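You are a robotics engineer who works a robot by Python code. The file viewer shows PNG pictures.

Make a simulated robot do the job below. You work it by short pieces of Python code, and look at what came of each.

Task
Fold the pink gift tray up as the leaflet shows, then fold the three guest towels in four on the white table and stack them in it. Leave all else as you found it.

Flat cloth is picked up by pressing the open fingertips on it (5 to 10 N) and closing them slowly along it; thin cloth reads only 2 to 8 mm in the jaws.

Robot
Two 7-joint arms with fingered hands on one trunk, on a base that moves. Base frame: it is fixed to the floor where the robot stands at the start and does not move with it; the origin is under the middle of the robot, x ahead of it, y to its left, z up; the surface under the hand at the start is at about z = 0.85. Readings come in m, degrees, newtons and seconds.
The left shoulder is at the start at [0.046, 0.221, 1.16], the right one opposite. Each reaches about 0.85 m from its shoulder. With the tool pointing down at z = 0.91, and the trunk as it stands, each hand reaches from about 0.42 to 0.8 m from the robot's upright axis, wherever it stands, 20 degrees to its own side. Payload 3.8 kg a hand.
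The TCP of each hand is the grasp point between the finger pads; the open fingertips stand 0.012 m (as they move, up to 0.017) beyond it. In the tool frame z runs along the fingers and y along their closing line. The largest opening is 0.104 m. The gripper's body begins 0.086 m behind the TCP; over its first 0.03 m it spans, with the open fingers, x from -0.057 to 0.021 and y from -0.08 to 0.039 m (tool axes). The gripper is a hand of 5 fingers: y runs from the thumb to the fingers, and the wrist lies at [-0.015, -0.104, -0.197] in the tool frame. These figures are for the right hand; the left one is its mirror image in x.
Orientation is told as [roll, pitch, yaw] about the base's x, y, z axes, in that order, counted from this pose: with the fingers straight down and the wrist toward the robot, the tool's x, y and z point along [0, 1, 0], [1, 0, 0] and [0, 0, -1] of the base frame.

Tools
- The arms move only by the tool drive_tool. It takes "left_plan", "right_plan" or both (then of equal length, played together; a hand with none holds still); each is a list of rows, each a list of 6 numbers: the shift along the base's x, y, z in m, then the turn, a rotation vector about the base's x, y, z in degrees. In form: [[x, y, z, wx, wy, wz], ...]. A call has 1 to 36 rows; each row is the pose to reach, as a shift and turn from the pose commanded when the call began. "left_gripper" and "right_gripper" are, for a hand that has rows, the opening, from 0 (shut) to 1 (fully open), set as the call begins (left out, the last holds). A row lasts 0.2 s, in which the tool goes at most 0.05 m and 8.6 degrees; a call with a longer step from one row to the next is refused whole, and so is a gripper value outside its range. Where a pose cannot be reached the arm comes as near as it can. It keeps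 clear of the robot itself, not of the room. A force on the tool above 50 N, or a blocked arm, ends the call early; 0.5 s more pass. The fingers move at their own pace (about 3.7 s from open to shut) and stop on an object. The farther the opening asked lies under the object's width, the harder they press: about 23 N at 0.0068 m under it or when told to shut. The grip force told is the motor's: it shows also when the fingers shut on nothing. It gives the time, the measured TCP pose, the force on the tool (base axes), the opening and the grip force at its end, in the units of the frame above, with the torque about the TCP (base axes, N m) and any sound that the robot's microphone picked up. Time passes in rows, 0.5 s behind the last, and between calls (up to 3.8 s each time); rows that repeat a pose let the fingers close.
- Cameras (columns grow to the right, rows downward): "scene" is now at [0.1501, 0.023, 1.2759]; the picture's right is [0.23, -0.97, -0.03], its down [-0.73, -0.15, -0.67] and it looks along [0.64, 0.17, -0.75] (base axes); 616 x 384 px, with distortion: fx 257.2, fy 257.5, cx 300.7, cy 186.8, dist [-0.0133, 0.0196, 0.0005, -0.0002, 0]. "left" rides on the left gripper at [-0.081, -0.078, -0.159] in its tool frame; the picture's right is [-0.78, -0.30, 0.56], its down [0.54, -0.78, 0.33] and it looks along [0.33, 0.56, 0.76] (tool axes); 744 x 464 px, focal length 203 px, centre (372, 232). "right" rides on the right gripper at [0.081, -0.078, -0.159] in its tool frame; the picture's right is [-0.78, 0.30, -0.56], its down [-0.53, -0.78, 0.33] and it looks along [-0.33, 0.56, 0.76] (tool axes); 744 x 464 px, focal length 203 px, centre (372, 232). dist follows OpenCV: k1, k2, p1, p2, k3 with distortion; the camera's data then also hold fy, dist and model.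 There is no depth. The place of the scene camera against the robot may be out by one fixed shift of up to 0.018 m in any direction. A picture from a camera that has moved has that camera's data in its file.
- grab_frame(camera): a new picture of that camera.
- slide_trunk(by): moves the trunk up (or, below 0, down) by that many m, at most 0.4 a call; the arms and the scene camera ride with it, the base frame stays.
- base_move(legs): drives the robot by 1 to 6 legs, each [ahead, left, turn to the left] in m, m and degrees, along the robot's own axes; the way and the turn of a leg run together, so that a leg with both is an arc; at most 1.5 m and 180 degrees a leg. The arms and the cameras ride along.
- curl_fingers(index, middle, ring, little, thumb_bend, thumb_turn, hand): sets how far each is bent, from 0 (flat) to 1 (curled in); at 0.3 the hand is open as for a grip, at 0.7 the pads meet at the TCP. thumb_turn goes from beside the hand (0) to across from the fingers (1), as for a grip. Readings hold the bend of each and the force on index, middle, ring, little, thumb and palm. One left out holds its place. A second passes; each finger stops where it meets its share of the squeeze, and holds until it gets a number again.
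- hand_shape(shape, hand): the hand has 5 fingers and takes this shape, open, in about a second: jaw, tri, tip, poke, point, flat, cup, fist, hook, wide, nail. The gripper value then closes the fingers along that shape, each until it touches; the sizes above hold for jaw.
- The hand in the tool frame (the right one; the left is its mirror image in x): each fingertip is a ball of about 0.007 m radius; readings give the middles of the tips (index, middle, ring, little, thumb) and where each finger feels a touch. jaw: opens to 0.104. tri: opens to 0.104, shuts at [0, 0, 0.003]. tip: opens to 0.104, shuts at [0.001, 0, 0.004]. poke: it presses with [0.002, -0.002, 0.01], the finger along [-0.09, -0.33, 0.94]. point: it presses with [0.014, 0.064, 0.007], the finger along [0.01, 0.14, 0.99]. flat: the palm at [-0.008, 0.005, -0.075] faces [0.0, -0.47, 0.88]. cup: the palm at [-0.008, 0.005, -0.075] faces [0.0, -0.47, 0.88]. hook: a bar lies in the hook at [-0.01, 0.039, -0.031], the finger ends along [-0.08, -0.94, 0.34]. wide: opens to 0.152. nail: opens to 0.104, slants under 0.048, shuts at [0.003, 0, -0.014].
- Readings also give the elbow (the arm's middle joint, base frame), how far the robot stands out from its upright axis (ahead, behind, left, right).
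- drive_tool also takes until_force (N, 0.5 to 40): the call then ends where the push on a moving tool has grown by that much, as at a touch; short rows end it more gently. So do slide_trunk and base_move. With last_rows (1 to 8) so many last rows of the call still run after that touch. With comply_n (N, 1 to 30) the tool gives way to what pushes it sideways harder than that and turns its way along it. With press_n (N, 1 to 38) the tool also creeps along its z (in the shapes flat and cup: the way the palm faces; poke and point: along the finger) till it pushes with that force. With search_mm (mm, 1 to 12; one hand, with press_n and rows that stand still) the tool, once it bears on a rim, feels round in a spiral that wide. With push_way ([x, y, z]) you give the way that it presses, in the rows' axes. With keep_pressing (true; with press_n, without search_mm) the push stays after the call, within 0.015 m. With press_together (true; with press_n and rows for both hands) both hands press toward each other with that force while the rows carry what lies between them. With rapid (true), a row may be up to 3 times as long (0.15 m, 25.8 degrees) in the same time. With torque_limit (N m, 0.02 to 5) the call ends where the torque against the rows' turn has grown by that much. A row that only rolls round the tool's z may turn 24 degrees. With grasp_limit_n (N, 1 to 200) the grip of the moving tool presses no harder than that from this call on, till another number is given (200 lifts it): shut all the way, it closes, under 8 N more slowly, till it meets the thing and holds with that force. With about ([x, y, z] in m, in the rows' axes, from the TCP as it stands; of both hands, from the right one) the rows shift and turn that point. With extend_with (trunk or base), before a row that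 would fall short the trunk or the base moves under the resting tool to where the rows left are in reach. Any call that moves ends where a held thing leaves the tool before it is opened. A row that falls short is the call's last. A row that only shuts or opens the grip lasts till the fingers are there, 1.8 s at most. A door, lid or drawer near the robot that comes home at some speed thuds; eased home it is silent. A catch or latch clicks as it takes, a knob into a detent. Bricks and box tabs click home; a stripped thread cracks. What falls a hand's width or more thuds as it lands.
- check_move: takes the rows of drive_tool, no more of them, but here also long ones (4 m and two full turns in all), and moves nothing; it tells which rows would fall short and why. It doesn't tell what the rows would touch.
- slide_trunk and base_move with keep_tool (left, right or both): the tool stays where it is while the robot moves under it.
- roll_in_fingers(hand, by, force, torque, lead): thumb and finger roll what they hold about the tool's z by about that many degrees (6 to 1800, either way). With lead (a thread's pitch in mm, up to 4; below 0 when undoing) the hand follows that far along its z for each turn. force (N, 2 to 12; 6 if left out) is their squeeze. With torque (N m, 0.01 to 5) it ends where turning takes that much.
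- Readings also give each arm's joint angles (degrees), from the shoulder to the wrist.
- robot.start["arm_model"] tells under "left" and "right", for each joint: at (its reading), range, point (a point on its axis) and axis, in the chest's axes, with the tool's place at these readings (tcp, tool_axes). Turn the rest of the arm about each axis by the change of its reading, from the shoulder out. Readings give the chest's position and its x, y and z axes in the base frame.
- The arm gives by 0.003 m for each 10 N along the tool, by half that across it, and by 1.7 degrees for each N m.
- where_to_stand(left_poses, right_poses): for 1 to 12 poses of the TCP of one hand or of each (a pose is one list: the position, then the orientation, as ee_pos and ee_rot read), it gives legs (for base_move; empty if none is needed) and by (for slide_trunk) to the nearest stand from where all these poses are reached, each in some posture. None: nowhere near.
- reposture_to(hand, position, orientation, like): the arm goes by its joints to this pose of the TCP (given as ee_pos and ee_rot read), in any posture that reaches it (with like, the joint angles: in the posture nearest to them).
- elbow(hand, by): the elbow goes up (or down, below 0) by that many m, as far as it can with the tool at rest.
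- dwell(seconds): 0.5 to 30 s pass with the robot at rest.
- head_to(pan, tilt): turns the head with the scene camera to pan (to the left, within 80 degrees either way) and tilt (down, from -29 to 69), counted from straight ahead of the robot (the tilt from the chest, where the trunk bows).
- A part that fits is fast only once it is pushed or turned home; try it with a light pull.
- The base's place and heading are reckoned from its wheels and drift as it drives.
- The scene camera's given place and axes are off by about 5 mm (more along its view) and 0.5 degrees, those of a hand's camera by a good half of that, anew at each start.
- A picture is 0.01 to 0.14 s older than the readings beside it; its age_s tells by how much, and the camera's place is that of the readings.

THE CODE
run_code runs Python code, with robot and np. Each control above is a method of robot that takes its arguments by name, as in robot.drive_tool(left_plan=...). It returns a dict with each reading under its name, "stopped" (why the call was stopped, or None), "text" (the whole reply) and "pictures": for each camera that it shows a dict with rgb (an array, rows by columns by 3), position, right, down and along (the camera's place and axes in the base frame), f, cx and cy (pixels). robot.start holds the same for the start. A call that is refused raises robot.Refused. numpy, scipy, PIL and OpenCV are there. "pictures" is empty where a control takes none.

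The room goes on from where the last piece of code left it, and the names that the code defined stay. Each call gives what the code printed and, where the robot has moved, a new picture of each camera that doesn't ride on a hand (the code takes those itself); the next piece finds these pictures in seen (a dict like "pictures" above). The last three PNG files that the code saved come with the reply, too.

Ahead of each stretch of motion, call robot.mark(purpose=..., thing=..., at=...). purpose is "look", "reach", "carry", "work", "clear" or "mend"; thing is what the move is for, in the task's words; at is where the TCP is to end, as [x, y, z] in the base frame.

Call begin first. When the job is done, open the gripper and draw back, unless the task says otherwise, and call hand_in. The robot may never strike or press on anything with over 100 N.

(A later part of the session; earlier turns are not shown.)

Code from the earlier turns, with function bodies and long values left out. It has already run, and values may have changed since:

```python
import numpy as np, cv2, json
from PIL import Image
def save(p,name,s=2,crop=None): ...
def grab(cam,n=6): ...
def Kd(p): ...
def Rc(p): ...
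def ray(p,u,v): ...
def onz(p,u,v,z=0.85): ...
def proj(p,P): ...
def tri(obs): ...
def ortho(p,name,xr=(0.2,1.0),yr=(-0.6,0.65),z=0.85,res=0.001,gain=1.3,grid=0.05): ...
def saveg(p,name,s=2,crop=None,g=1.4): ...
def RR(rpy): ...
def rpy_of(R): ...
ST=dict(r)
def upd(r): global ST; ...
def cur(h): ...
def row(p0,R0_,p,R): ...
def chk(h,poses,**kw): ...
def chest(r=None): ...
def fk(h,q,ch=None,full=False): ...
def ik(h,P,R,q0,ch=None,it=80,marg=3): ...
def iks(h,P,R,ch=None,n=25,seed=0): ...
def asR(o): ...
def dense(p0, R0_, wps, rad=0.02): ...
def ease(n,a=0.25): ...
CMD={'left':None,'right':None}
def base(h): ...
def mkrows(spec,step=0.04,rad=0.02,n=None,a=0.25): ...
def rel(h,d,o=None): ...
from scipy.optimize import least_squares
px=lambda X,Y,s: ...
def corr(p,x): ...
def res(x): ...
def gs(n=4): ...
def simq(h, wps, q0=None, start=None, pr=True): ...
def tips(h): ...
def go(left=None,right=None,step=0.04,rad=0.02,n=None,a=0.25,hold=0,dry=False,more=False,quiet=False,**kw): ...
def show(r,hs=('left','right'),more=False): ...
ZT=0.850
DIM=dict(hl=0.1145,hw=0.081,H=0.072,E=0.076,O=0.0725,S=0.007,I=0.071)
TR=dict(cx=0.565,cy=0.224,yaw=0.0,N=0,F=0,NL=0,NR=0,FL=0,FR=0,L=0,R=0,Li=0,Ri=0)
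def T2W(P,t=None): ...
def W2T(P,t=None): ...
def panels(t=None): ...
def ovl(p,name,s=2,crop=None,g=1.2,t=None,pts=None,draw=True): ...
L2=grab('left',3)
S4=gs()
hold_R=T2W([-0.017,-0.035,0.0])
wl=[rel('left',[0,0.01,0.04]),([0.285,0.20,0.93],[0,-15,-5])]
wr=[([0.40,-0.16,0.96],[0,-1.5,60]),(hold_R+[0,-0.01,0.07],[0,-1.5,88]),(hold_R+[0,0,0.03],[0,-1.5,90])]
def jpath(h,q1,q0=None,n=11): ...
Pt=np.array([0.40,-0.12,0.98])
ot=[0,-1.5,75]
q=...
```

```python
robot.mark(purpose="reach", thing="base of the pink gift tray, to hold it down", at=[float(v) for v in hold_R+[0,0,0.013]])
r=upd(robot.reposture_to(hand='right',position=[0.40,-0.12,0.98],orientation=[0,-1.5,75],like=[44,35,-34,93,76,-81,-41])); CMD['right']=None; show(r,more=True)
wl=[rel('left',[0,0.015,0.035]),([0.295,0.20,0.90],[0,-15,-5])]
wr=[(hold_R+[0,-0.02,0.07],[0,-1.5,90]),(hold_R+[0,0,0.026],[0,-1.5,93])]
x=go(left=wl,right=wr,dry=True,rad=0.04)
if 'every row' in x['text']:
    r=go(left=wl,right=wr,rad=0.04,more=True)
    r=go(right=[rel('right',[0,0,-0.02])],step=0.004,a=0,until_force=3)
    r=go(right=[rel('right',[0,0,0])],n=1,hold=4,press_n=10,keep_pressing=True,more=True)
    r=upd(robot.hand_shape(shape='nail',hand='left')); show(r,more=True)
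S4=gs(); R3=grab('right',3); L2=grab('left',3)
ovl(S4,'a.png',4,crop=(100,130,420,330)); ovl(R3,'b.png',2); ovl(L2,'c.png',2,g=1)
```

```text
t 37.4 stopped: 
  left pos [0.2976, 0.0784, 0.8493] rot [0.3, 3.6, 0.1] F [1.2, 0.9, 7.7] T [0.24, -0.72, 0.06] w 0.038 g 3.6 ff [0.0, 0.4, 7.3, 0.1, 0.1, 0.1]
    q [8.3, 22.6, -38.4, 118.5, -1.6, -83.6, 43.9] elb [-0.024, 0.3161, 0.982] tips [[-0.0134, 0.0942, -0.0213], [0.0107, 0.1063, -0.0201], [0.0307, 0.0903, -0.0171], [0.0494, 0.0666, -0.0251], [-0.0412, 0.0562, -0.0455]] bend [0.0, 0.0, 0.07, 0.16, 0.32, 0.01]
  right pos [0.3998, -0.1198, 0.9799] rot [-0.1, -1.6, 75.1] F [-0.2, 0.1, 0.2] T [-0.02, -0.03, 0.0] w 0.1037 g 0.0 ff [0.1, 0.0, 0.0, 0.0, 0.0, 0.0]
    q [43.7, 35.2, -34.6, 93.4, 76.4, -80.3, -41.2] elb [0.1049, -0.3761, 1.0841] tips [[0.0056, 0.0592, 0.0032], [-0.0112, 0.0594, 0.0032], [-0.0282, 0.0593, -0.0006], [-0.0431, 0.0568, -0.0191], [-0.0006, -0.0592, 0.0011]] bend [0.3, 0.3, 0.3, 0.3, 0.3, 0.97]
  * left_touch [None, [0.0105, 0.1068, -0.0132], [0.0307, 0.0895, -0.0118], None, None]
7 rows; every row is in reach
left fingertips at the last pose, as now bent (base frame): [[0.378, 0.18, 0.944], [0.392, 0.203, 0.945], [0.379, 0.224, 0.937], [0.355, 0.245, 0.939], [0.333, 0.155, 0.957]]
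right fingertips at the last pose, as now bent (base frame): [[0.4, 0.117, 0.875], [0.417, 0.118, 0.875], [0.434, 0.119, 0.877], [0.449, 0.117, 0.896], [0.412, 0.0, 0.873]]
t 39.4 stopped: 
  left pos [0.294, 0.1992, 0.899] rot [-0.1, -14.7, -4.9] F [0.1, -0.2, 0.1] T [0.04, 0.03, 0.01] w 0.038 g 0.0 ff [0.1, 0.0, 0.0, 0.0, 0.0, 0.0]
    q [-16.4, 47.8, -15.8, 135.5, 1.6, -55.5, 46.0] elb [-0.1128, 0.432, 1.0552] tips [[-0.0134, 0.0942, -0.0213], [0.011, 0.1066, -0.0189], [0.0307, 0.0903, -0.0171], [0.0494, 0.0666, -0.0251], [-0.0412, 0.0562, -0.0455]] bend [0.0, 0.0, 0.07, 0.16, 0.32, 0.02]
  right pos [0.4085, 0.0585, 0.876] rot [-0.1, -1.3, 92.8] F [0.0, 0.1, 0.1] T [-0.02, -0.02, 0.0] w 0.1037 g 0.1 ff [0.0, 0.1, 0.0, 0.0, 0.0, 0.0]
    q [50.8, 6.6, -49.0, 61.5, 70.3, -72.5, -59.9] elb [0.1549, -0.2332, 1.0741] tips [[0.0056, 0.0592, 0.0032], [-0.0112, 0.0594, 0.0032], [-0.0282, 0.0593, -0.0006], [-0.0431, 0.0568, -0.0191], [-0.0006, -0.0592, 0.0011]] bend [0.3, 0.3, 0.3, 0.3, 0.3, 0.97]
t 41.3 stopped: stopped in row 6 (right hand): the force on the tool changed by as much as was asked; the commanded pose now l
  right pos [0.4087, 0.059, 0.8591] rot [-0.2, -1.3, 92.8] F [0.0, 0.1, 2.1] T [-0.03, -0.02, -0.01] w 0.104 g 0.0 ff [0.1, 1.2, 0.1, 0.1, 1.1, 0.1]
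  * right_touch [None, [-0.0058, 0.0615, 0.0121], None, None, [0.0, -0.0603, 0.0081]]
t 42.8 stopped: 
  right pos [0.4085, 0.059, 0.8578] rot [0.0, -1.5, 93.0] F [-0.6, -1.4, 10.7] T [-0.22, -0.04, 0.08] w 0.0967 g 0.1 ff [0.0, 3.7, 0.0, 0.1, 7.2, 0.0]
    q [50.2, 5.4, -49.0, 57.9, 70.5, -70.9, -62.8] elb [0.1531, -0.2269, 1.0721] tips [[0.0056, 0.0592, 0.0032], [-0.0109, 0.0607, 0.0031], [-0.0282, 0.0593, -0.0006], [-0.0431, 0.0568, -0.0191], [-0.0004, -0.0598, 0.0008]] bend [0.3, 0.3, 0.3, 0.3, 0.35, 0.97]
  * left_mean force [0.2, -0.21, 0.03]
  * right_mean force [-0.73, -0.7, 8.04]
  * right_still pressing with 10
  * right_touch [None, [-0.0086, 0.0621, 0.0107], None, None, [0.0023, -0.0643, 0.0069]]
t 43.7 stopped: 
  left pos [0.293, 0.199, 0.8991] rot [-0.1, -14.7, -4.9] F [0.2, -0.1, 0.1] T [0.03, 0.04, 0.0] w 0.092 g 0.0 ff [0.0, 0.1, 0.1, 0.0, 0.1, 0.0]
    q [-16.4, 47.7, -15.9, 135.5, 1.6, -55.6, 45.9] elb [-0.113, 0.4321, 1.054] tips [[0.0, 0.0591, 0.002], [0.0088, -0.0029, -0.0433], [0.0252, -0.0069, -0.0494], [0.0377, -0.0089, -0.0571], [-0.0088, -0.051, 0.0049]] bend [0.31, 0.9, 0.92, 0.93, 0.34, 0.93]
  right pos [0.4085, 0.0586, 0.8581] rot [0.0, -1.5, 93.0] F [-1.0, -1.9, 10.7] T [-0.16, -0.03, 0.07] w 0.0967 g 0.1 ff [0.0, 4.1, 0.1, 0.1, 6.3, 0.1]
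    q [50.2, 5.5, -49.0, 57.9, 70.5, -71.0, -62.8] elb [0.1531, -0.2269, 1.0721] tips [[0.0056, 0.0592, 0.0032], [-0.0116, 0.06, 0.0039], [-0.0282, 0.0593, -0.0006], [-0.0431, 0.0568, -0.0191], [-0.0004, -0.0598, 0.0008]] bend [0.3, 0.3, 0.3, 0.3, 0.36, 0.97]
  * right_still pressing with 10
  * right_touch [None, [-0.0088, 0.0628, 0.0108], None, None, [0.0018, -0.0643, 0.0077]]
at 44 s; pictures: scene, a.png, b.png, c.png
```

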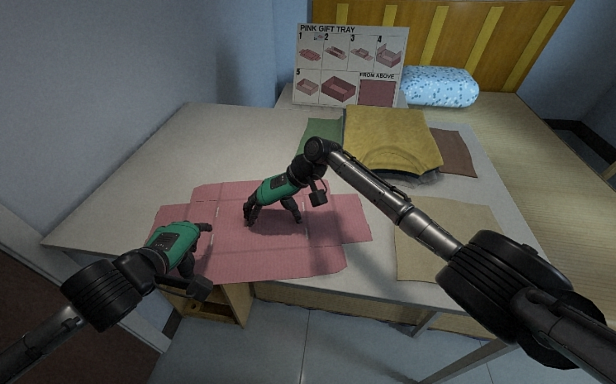

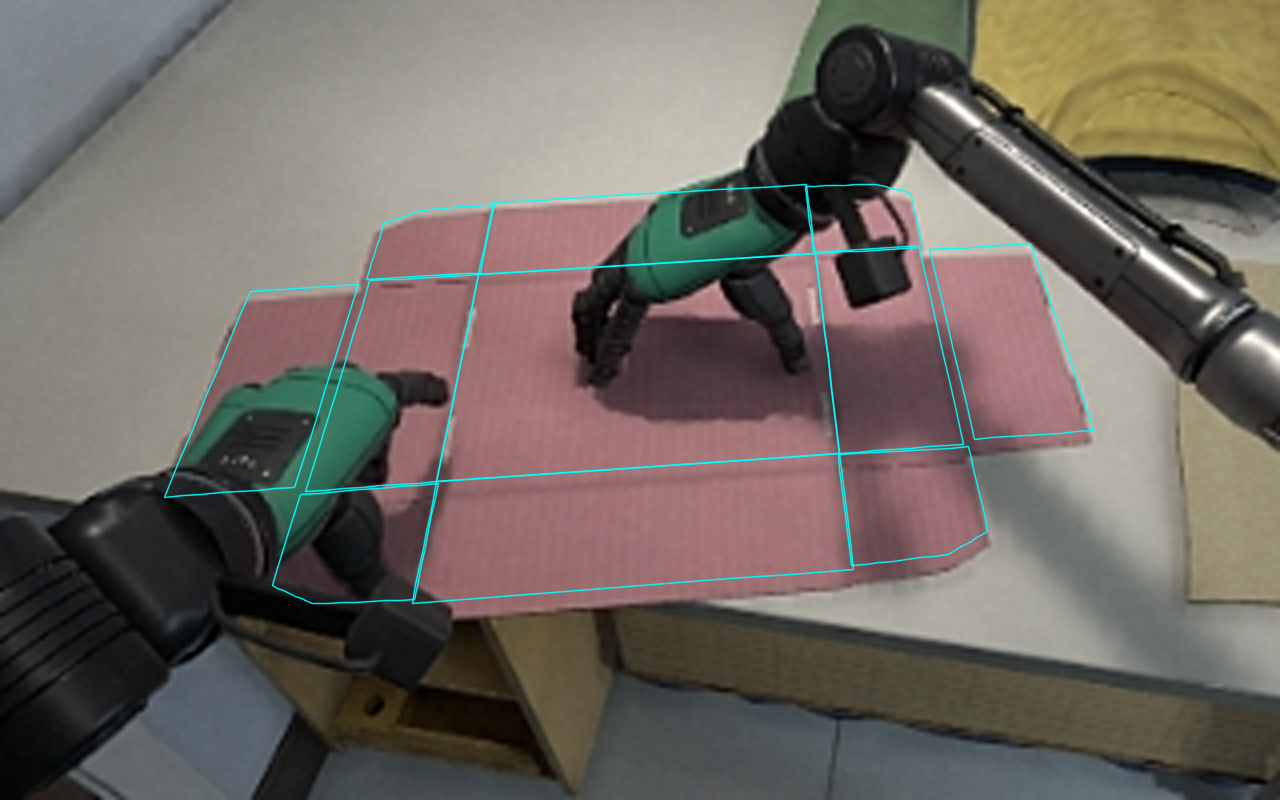

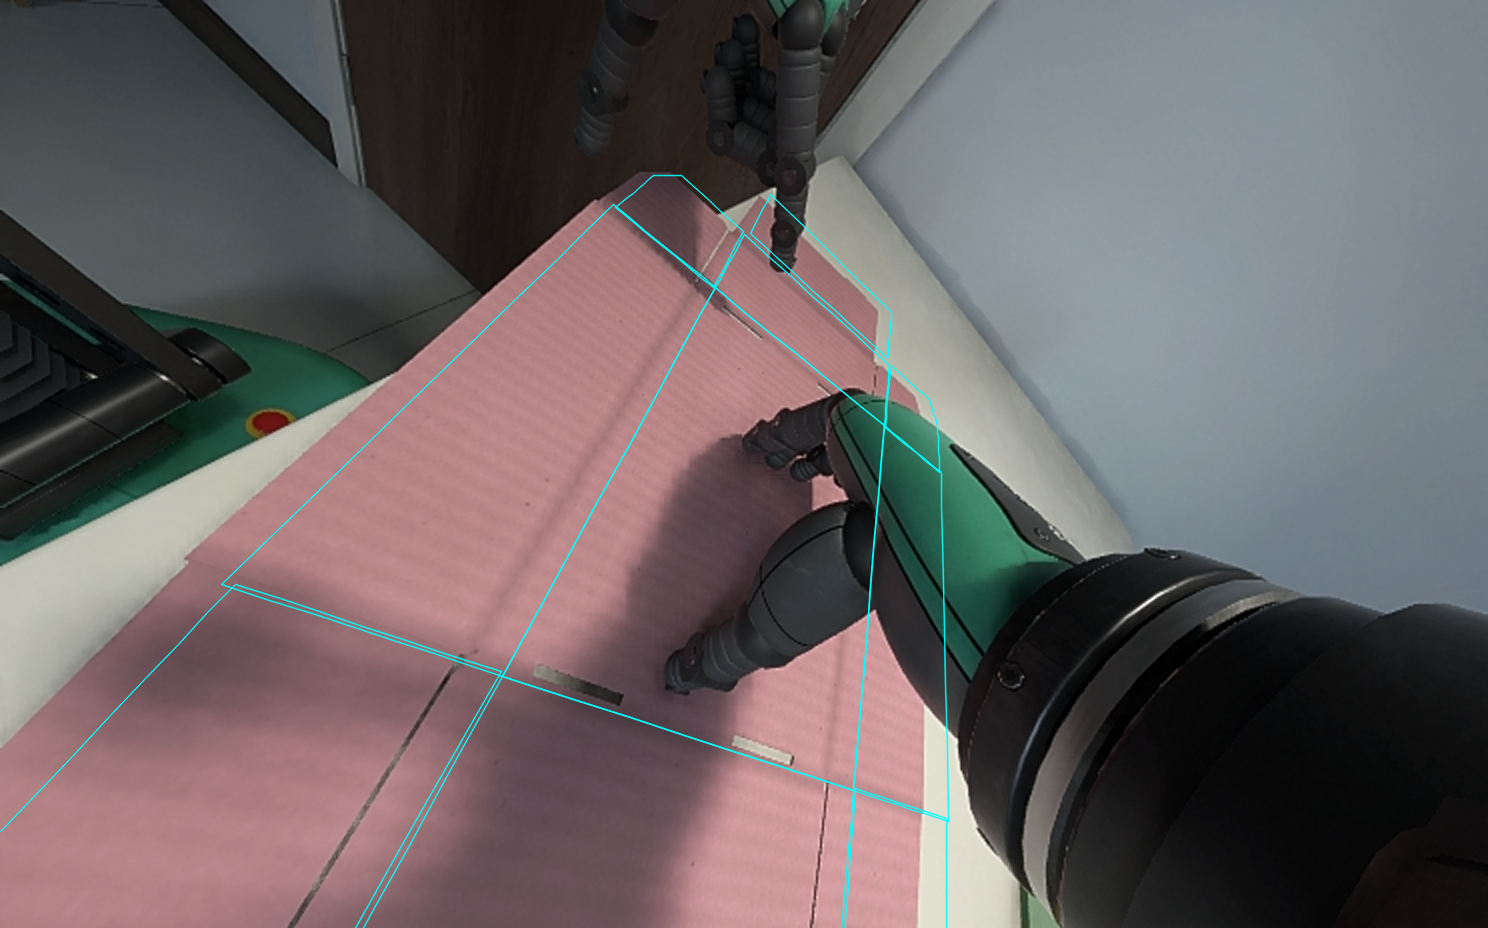

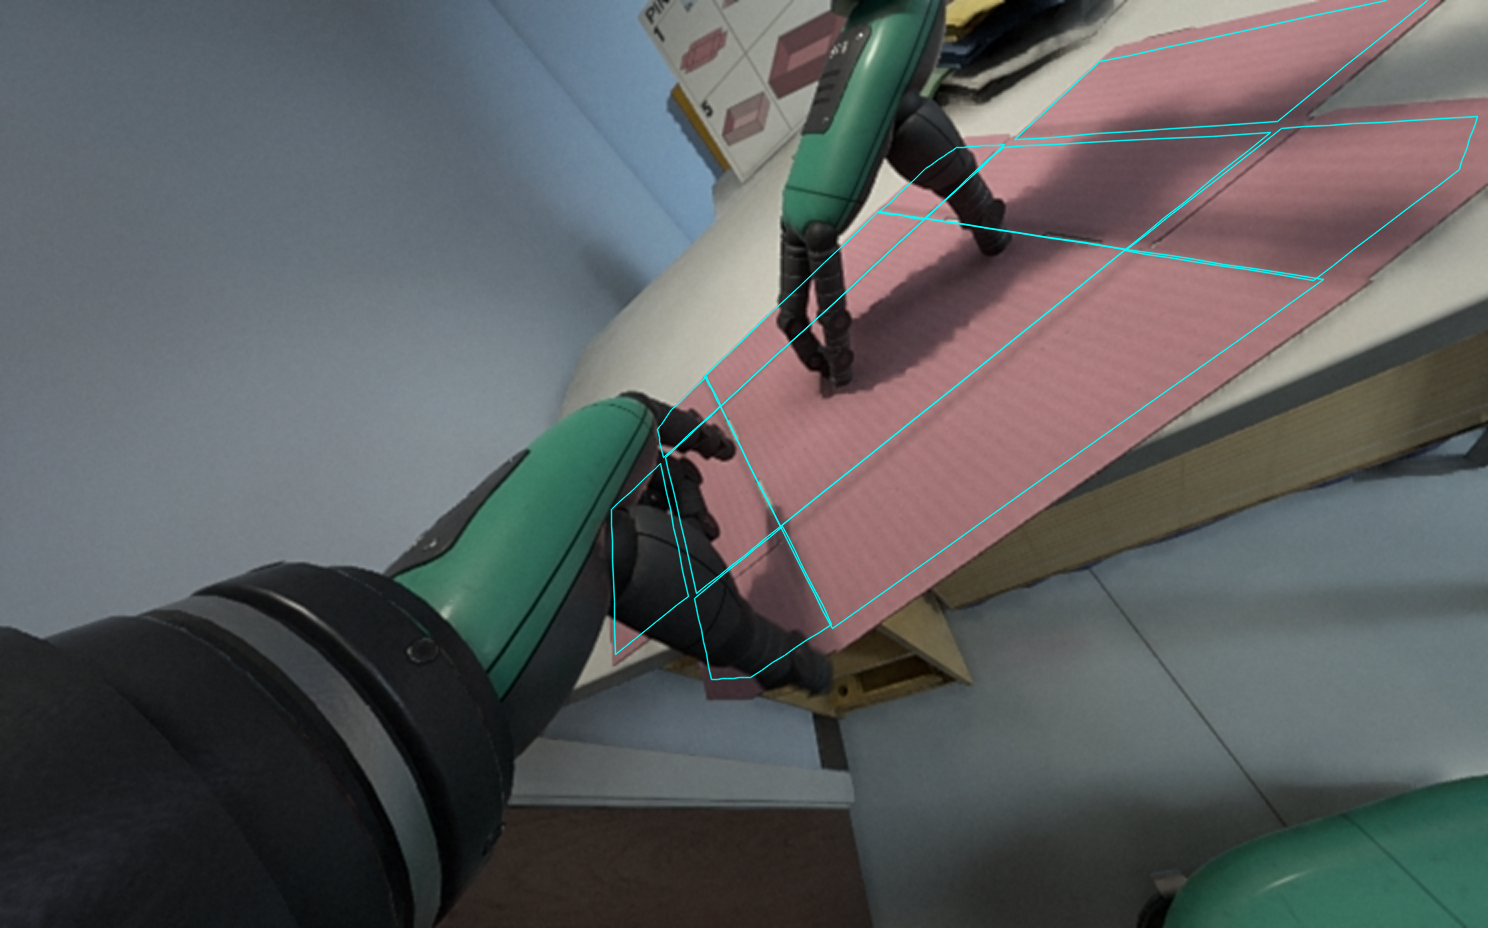

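```python
def fitT(obs,keys,t=None,apply=True):
    t=dict(t or TR)
    sc={k:(0.001 if k in('cx','cy') else 1.) for k in keys}
    def res(x):
        for k,v in zip(keys,x): t[k]=v*sc[k]
        P=panels(t); return np.concatenate([proj(p,P[nm][i])[0]-np.array(uv) for p,uv,nm,i in obs])
    f=least_squares(res,[t[k]/sc[k] for k in keys]); e=res(f.x)
    print({k:round(t[k],4) for k in keys},'res',e.round(1))
    if apply: TR.update(t)
    return t
def pink(p):
    im=cv2.GaussianBlur(p['rgb'].astype(np.float32),(0,0),0.5); R,G,B=im[...,0],im[...,1],im[...,2]; s=R+G+B+1
    v=np.clip(((R-G)/s-0.01)/0.075,0,1)*(B>0.88*G); ok=(s>170)&~((G-R)/s>0.03)
    return v,cv2.erode(ok.astype(np.uint8),np.ones((3,3)))>0
def rend(p,t,ss=3):
    h,w=p['rgb'].shape[:2]; m=np.zeros((h*ss,w*ss),np.uint8); P=panels(t)
    polys=list(P.values())+[np.array([P[k][1],P[k+'i'][0],P[k+'i'][3],P[k][2]]) for k in 'LR']
    for Q in polys:
        pts=np.vstack([np.linspace(Q[i],Q[(i+1)%len(Q)],5)[:-1] for i in range(len(Q))]); uv=proj(p,pts)
        if np.abs(uv).max()<5000: cv2.fillPoly(m,[np.round(((uv+.5)*ss-.5)*16).astype(np.int32)],255,cv2.LINE_8,4)
    return cv2.resize(m,(w,h),interpolation=cv2.INTER_AREA)/255.
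from scipy.optimize import minimize
def autofit(pics,keys,apply=True,t=None):
    t=dict(t or TR); ms=[pink(p) for p in pics]; sc={k:(0.002 if k in('cx','cy') else 0.5 if k=='yaw' else 4.) for k in keys}; x0=np.array([t[k] for k in keys],float); s=np.array([sc[k] for k in keys])
    def cost(x):
        for k,v in zip(keys,x0+x*s): t[k]=float(v)
        return sum(np.abs(rend(p,t)-v)[ok].sum() for p,(v,ok) in zip(pics,ms))
    n=len(keys); f=minimize(cost,np.zeros(n),method='Nelder-Mead',options=dict(initial_simplex=np.vstack([np.zeros(n),2*np.eye(n)]),xatol=0.05,fatol=0.5,maxfev=120*n)); c=cost(f.x)
    print({k:round(t[k],4) for k in keys},round(c))
    if apply: TR.update(t)
    return t
TR['cx']=0.4135
for p in (R3,L2,S4): autofit([p],['cx','cy','yaw'])
robot.mark(purpose="reach", thing="near long wall of the pink gift tray", at=[0.262,0.18,0.865])
wl=[([0.255,0.18,0.885],[0,-28,0])]
x=go(left=wl,dry=True)
if 'every row' in x['text']: r=go(left=wl,left_gripper=0.42,n=8,more=True)
print(tips('left').round(4))
R3=grab('right',6); L2=grab('left',6)
ovl(R3,'b.png',5,crop=(230,0,450,160),g=1.8); ovl(L2,'c.png',5,crop=(280,170,520,380),g=1.8)
```

```text
{'cx': 0.4122, 'cy': 0.0962, 'yaw': 5.0294} 2604
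{'cx': 0.4128, 'cy': 0.085, 'yaw': 5.2048} 3022
{'cx': 0.4134, 'cy': 0.0959, 'yaw': 4.7157} 1916
3 rows; every row is in reach
left fingertips at the last pose, as now bent (base frame): [[0.307, 0.179, 0.909], [0.228, 0.188, 0.924], [0.223, 0.204, 0.928], [0.218, 0.215, 0.934], [0.202, 0.177, 0.855]]
t 46.8 stopped: 
  left pos [0.2545, 0.179, 0.8841] rot [-0.1, -27.7, 0.2] F [0.0, -0.1, 0.2] T [0.01, 0.04, 0.01] w 0.0442 g 0.0 ff [0.0, 0.0, 0.0, 0.1, 0.1, 0.1]
    q [-34.7, 33.0, -16.9, 136.6, -36.4, -41.9, 58.3] elb [-0.203, 0.3732, 1.0389] tips [[-0.0014, 0.0291, -0.0138], [0.0099, -0.0052, -0.0472], [0.0245, -0.0082, -0.0564], [0.0375, -0.0074, -0.0618], [-0.0006, -0.0289, -0.0152]] bend [0.62, 0.93, 0.95, 0.96, 0.41, 1.0]
  * right_still pressing with 10
  * right_touch [None, [-0.0095, 0.0625, 0.0114], None, None, [0.0019, -0.0634, 0.0064]]
[[0.2739 0.1777 0.9098]
 [0.2279 0.1889 0.9235]
 [0.221  0.2035 0.9302]
 [0.2191 0.2165 0.9353]
 [0.2218 0.1783 0.8841]]
at 47 s; pictures: scene, b.png, c.png
```

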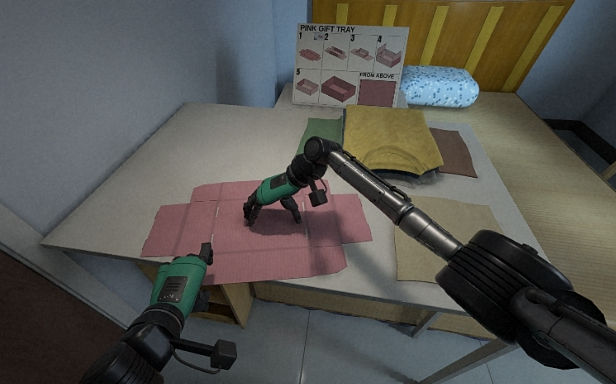

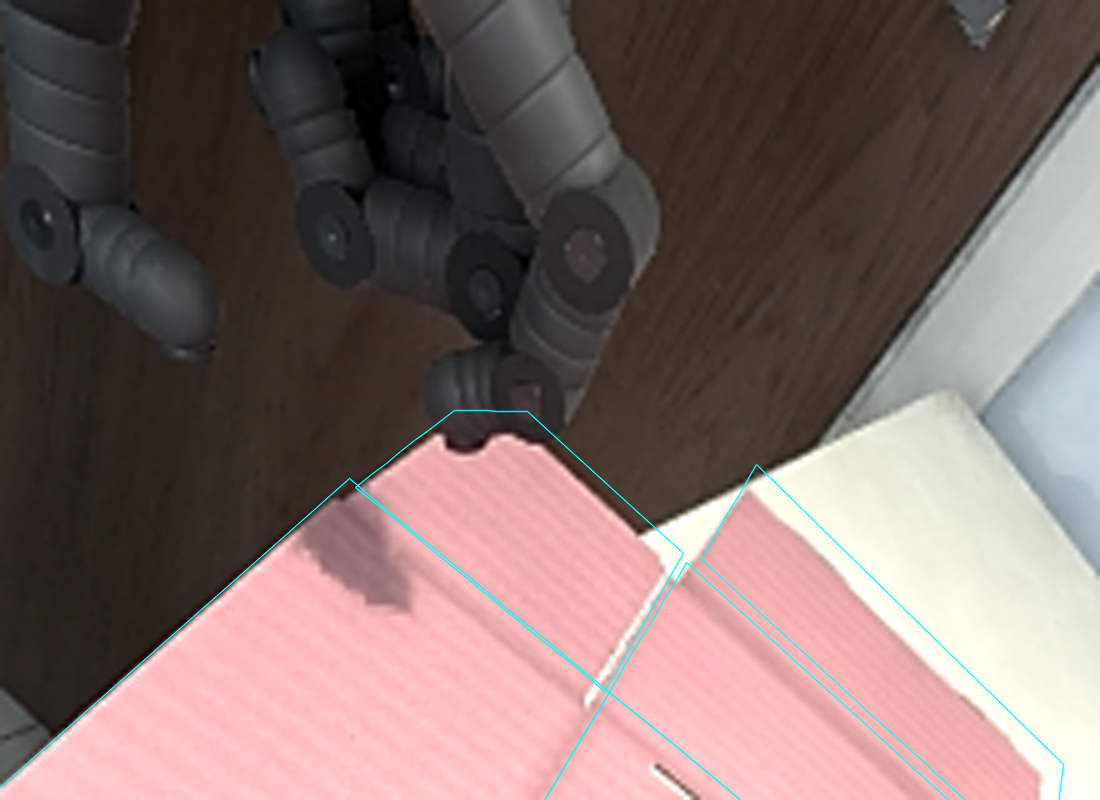

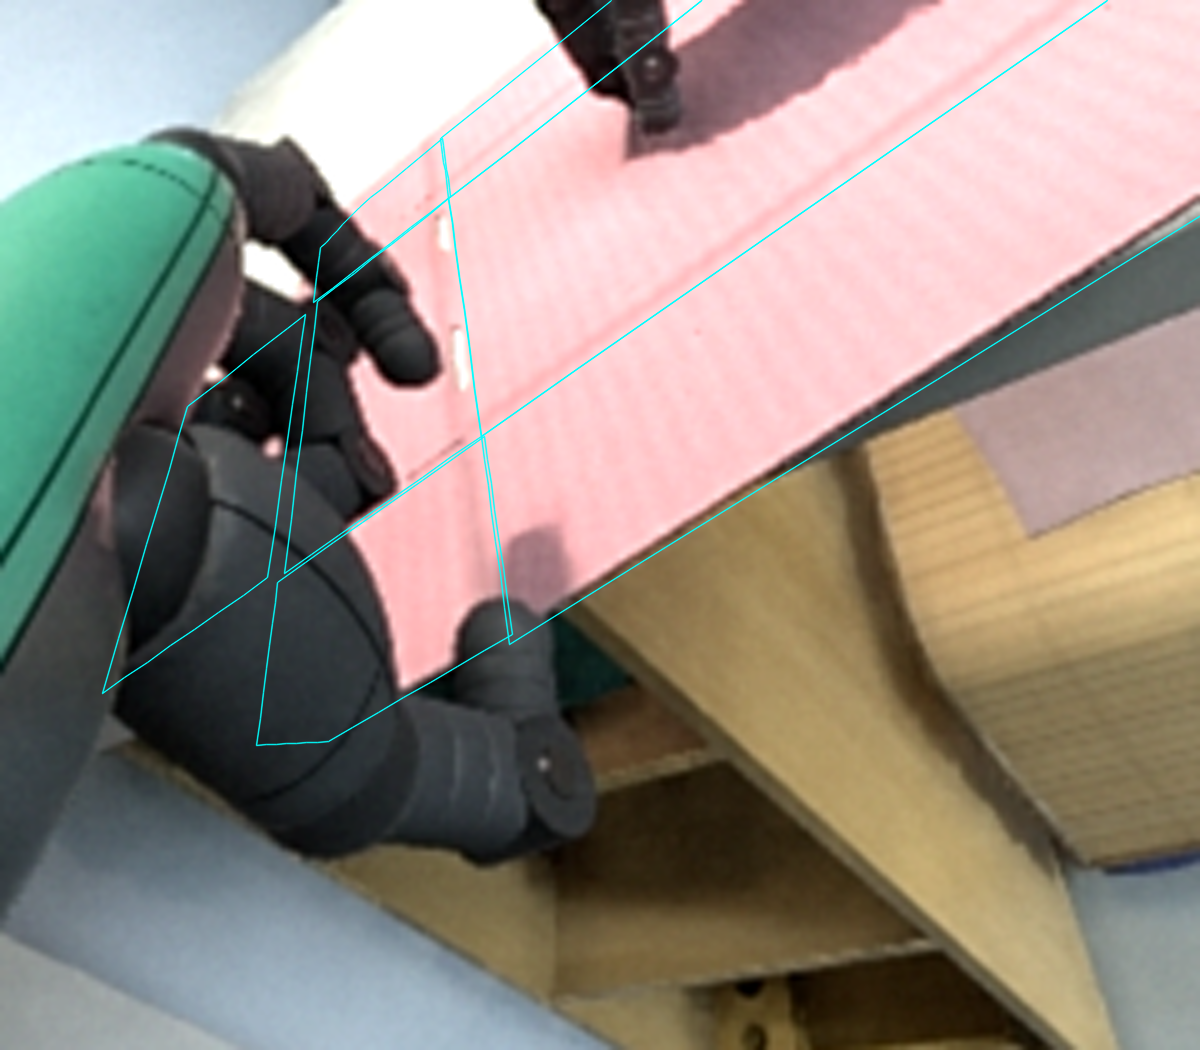

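```python
TR.update(cx=0.4128,cy=0.095,yaw=5.0)
def at(P,o,pt): R=asR(o); return (np.array(P,float)-R@np.array(pt),R)
TH=np.array(ST['left_fingertips'][4]); IX=np.array(ST['left_fingertips'][0])
def arcN(ang,rad,y,s=-1): a=np.radians(ang); return T2W([s*(DIM['hw']+rad*np.cos(a)),y,0.001+rad*np.sin(a)])
yv=0.097
w1=[at(T2W([-0.172,yv,0.0]),[0,-28,2],TH),at(T2W([-0.165,yv,-0.009]),[0,-28,2],TH),at(T2W([-0.142,yv,-0.009]),[0,-28,2],TH)]
w2=[at(arcN(a,0.060,yv),[0,-28+a*0.12,2],TH) for a in range(5,60,10)]
print(T2W([-0.142,yv,-0.009]))
x=go(left=w1+w2,dry=True,step=0.012,rad=0.006)
if 'every row' in x['text']:
    r=go(left=w1,step=0.012,rad=0.006)
    robot.mark(purpose="work", thing="near long wall of the pink gift tray, folded up", at=[float(v) for v in at(arcN(105,0.06,yv),[0,-15,2],TH)[0]])
    r=go(left=w2,step=0.012,rad=0.006,hold=1,more=True)
S4=gs(); R3=grab('right',3)
TR['N']=62
ovl(S4,'a.png',4,crop=(100,130,420,330)); ovl(R3,'b.png',2)
```

```text
[0.26288625 0.17925477 0.841     ]
14 rows; every row is in reach
left fingertips at the last pose, as now bent (base frame): [[0.343, 0.182, 0.919], [0.3, 0.191, 0.938], [0.292, 0.207, 0.945], [0.29, 0.218, 0.95], [0.288, 0.18, 0.899]]
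t 51.0 stopped: 
  left pos [0.2943, 0.1803, 0.8404] rot [0.0, -27.7, 2.3] F [-0.2, -0.3, 0.2] T [0.04, 0.02, 0.05] w 0.0442 g 0.1 ff [0.0, 0.0, 0.0, 0.0, 0.0, 0.1]
  * right_still pressing with 10
  * right_touch [None, [-0.0093, 0.0619, 0.0111], None, None, [0.0033, -0.0641, 0.0081]]
t 52.7 stopped: 
  left pos [0.3203, 0.1829, 0.895] rot [0.0, -21.2, 2.1] F [-1.4, 0.2, -2.4] T [0.05, -0.05, 0.02] w 0.0442 g 0.1 ff [0.0, 0.0, 0.1, 0.0, 2.6, 0.0]
    q [-14.3, 33.7, -20.0, 130.9, -15.5, -55.7, 47.5] elb [-0.1199, 0.3751, 1.0089] tips [[-0.0014, 0.0291, -0.0138], [0.0099, -0.0052, -0.0472], [0.0245, -0.0082, -0.0564], [0.0375, -0.0074, -0.0618], [-0.0013, -0.0298, -0.0145]] bend [0.62, 0.93, 0.95, 0.96, 0.4, 1.0]
  * left_touch [None, None, None, None, [-0.0006, -0.0235, -0.0164]]
  * right_still pressing with 10
  * right_touch [None, [-0.0085, 0.062, 0.0121], None, None, [0.0028, -0.0642, 0.0087]]
at 53 s; pictures: scene, a.png, b.png
```

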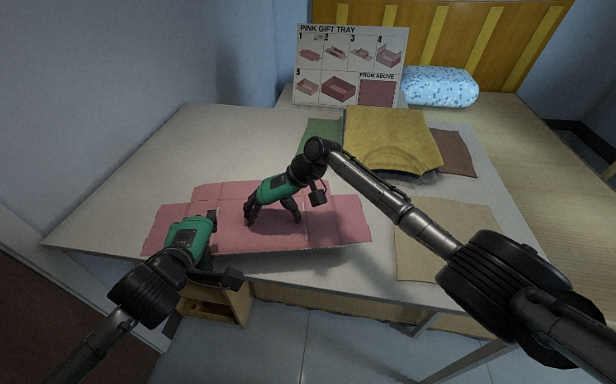

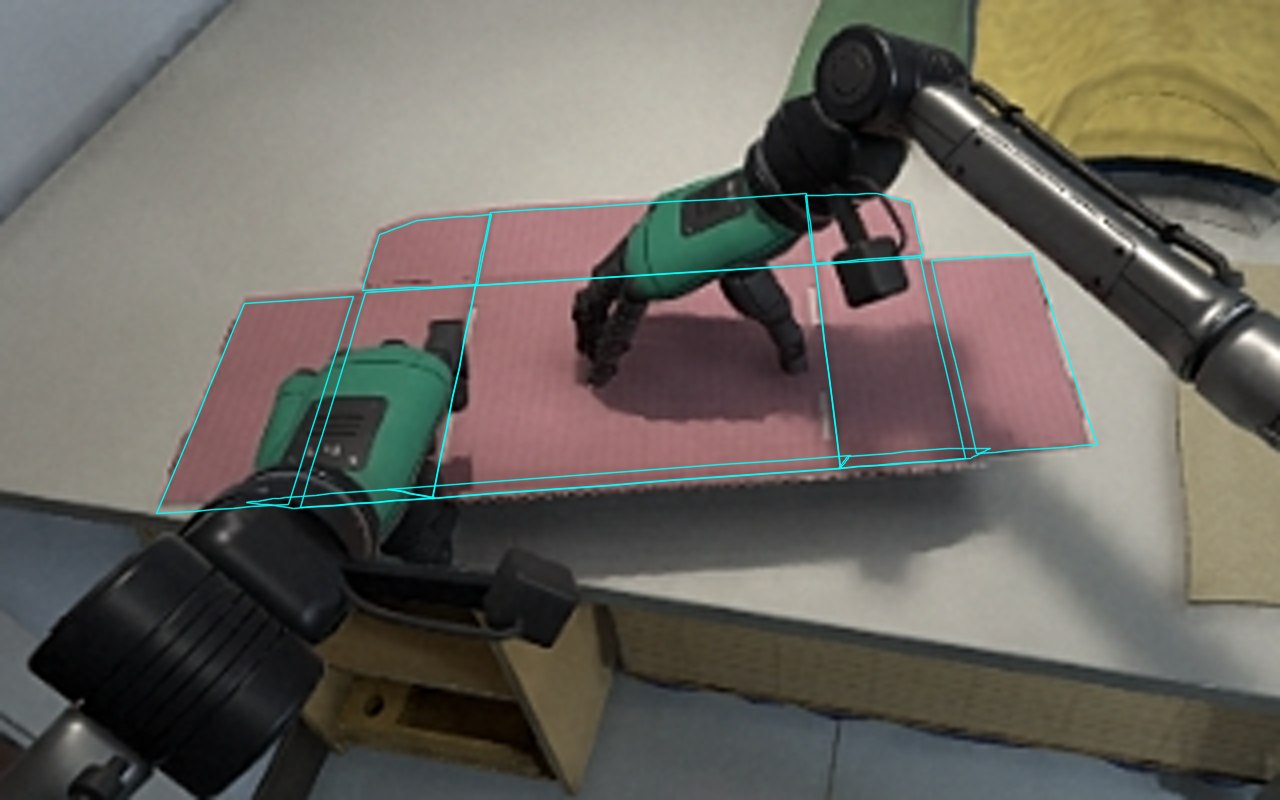

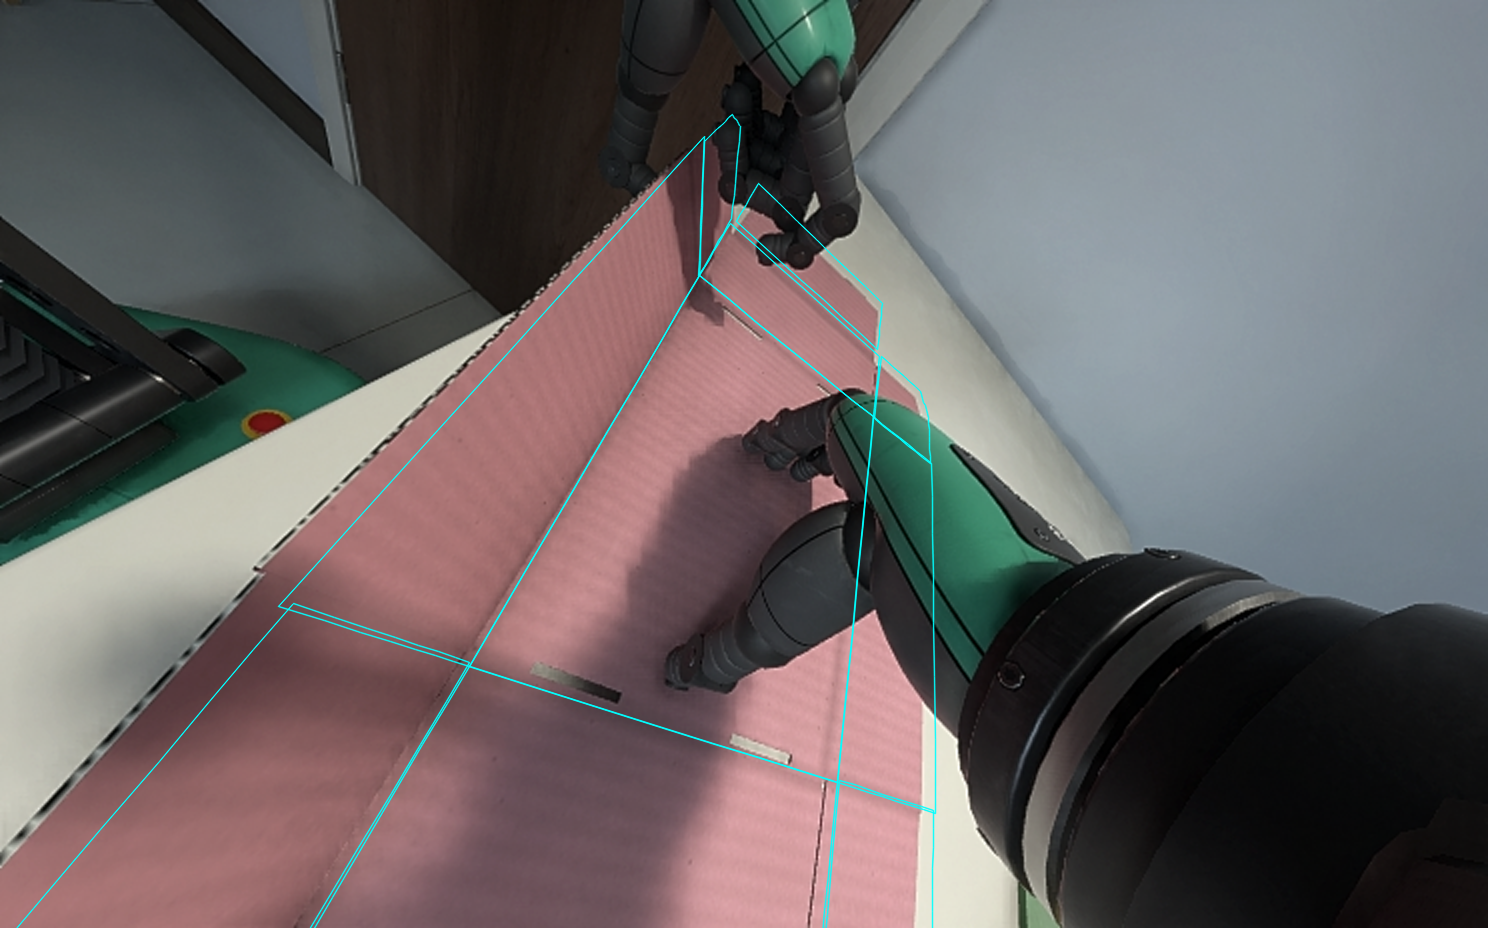

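```python
w3=[at(arcN(a,0.059,yv),[0,-21+(a-55)*0.1,2],TH) for a in (65,75,85,95,105,114)]
r=go(left=w3,step=0.012,rad=0.006,hold=1,more=True)
R3=grab('right',3); S4=gs(2); TR['N']=117
ovl(R3,'a.png',2)
w4=[at(arcN(a,0.061,yv),[0,-15,2],TH) for a in (100,88,76,66)]
r=go(left=w4,step=0.015,rad=0.006,more=True)
S5=gs(); R4=grab('right',3); TR['N']=85
ovl(S5,'b.png',4,crop=(100,130,420,330)); ovl(R4,'c.png',2)
```

```text
t 56.8 stopped: 
  left pos [0.378, 0.1874, 0.8971] rot [-0.2, -14.7, 2.4] F [-2.2, -0.8, 0.5] T [0.03, 0.03, 0.04] w 0.0442 g 0.1 ff [0.0, 0.0, 0.0, 0.0, 2.1, 0.0]
    q [2.4, 32.0, -21.9, 120.7, -0.9, -63.5, 40.2] elb [-0.0479, 0.3661, 1.0009] tips [[-0.0014, 0.0291, -0.0138], [0.0099, -0.0052, -0.0472], [0.0245, -0.0082, -0.0564], [0.0375, -0.0074, -0.0618], [-0.0013, -0.0298, -0.0145]] bend [0.62, 0.93, 0.95, 0.96, 0.4, 1.0]
  * left_touch [None, None, None, None, [0.0025, -0.0254, -0.0074]]
  * right_still pressing with 10
  * right_touch [None, [-0.008, 0.0612, 0.011], None, None, [0.0024, -0.0645, 0.0085]]
t 58.7 stopped: 
  left pos [0.3302, 0.1835, 0.8993] rot [-0.2, -14.8, 2.5] F [0.0, -0.1, -0.1] T [0.03, 0.03, 0.02] w 0.0442 g 0.0 ff [0.0, 0.0, 0.1, 0.0, 0.2, 0.0]
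    q [-7.0, 34.2, -20.5, 129.7, -5.1, -64.4, 43.1] elb [-0.088, 0.3771, 1.0059] tips [[-0.0014, 0.0291, -0.0138], [0.0099, -0.0052, -0.0472], [0.0245, -0.0082, -0.0564], [0.0375, -0.0074, -0.0618], [-0.0013, -0.0298, -0.0145]] bend [0.62, 0.93, 0.95, 0.96, 0.41, 1.0]
  * right_still pressing with 10
  * right_touch [None, [-0.0076, 0.0625, 0.0107], None, None, [0.0033, -0.064, 0.0087]]
at 59 s; pictures: scene, a.png, b.png, c.png
```

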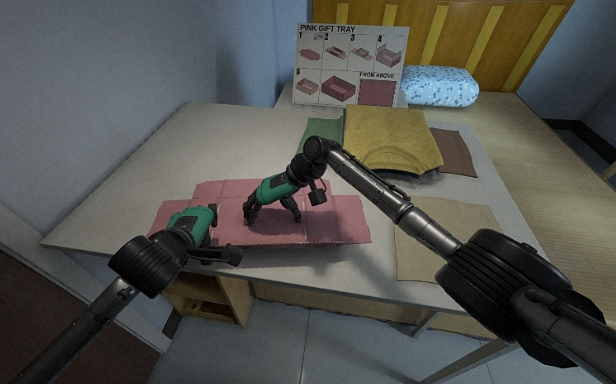

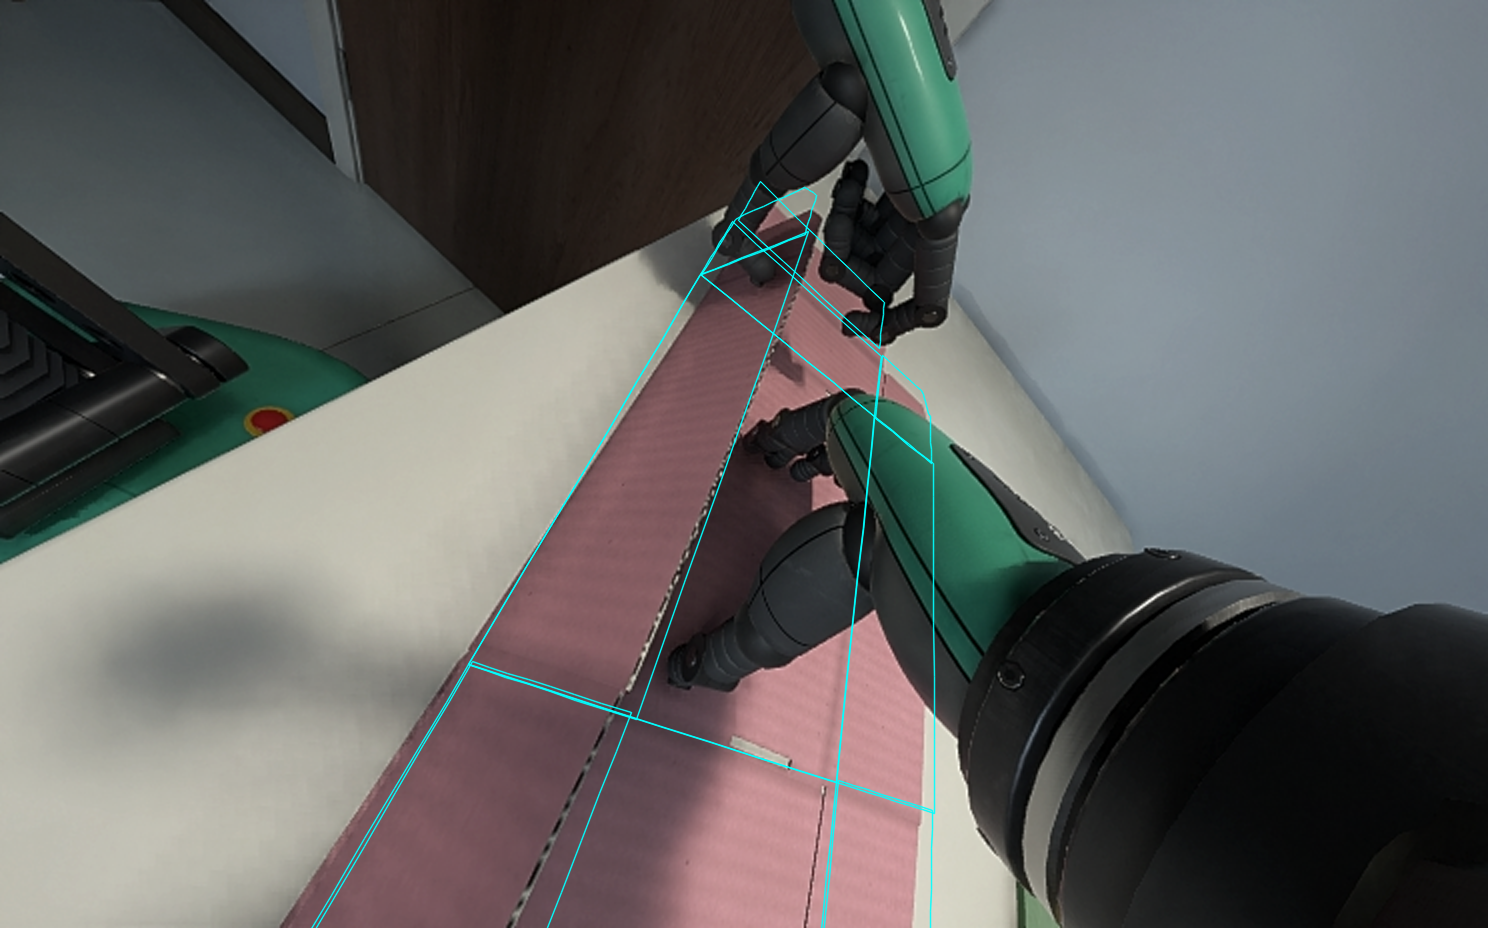

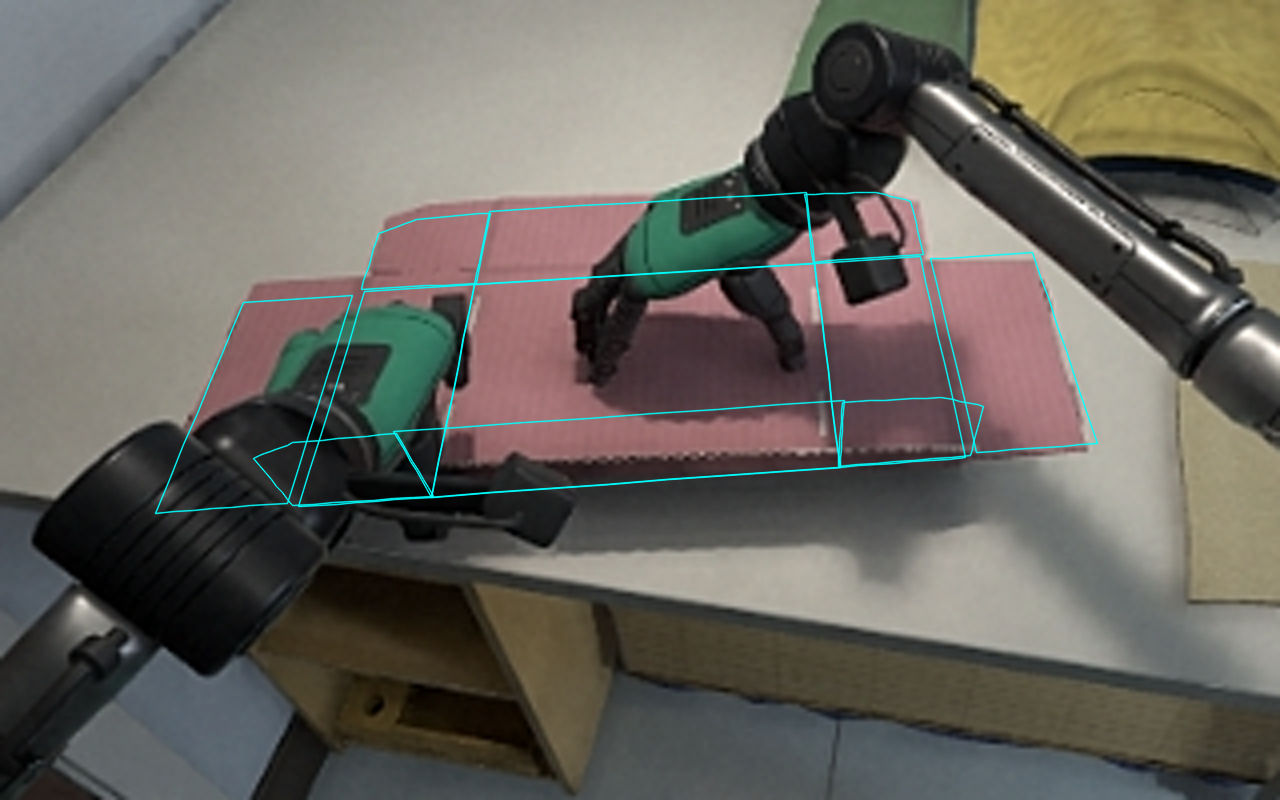

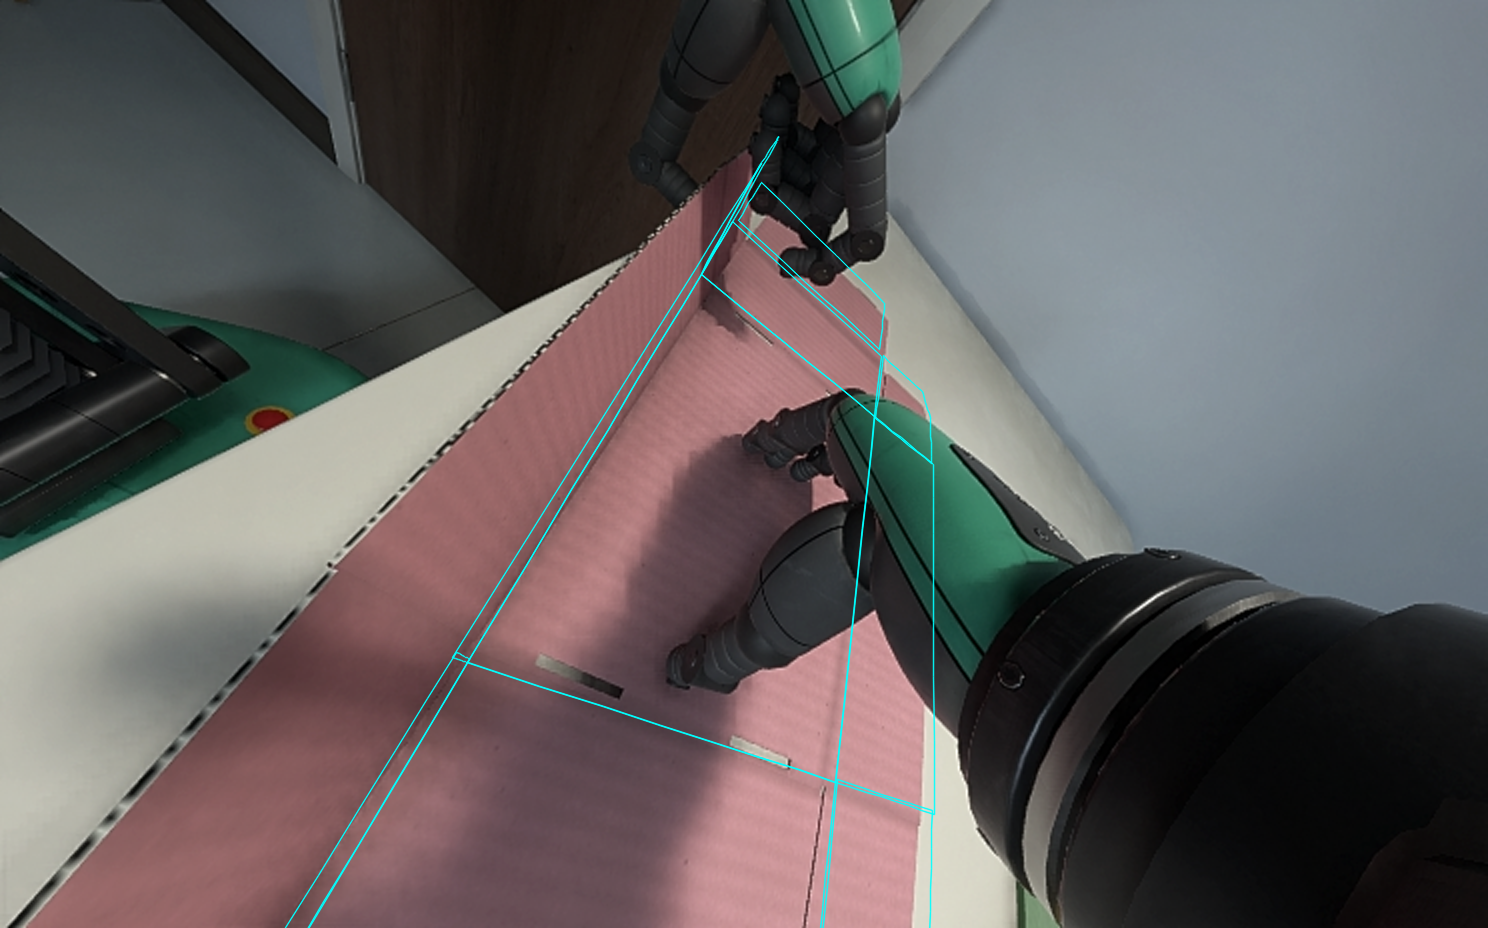

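```python
def c4(X,Y,s,crop): return ((X+.5)/s-.5+crop[0],(Y+.5)/s-.5+crop[1])
cr=(100,130)
TR.update(N=66)
fitT([(S5,c4(252,286,4,cr),'Li',1),(S5,c4(1089,449,4,cr),'Ri',2),(S5,c4(1036,259,4,cr),'Ri',1),(S5,c4(499,199,4,cr),'F',1)],['cx','cy','yaw'])
fitT([(R4,px(330,566,2),'N',2)],['N']); 
fitT([(R3,px(626,693,2),'N',2)],['N'],apply=False)
ovl(S5,'b.png',4,crop=(100,130,420,330)); ovl(R4,'c.png',2)
L2=grab('left',3); ovl(L2,'a.png',2)
```

```text
{'cx': np.float64(0.4184), 'cy': np.float64(0.0973), 'yaw': np.float64(2.7215)} res [ 0.1 -0.6  0.4  0.4 -0.1 -0.5 -0.5  0.5]
{'N': np.float64(63.5653)} res [-0.9  2.3]
{'N': np.float64(111.1552)} res [ 0.1 -0.3]
at 61 s; pictures: b.png, c.png, a.png
```

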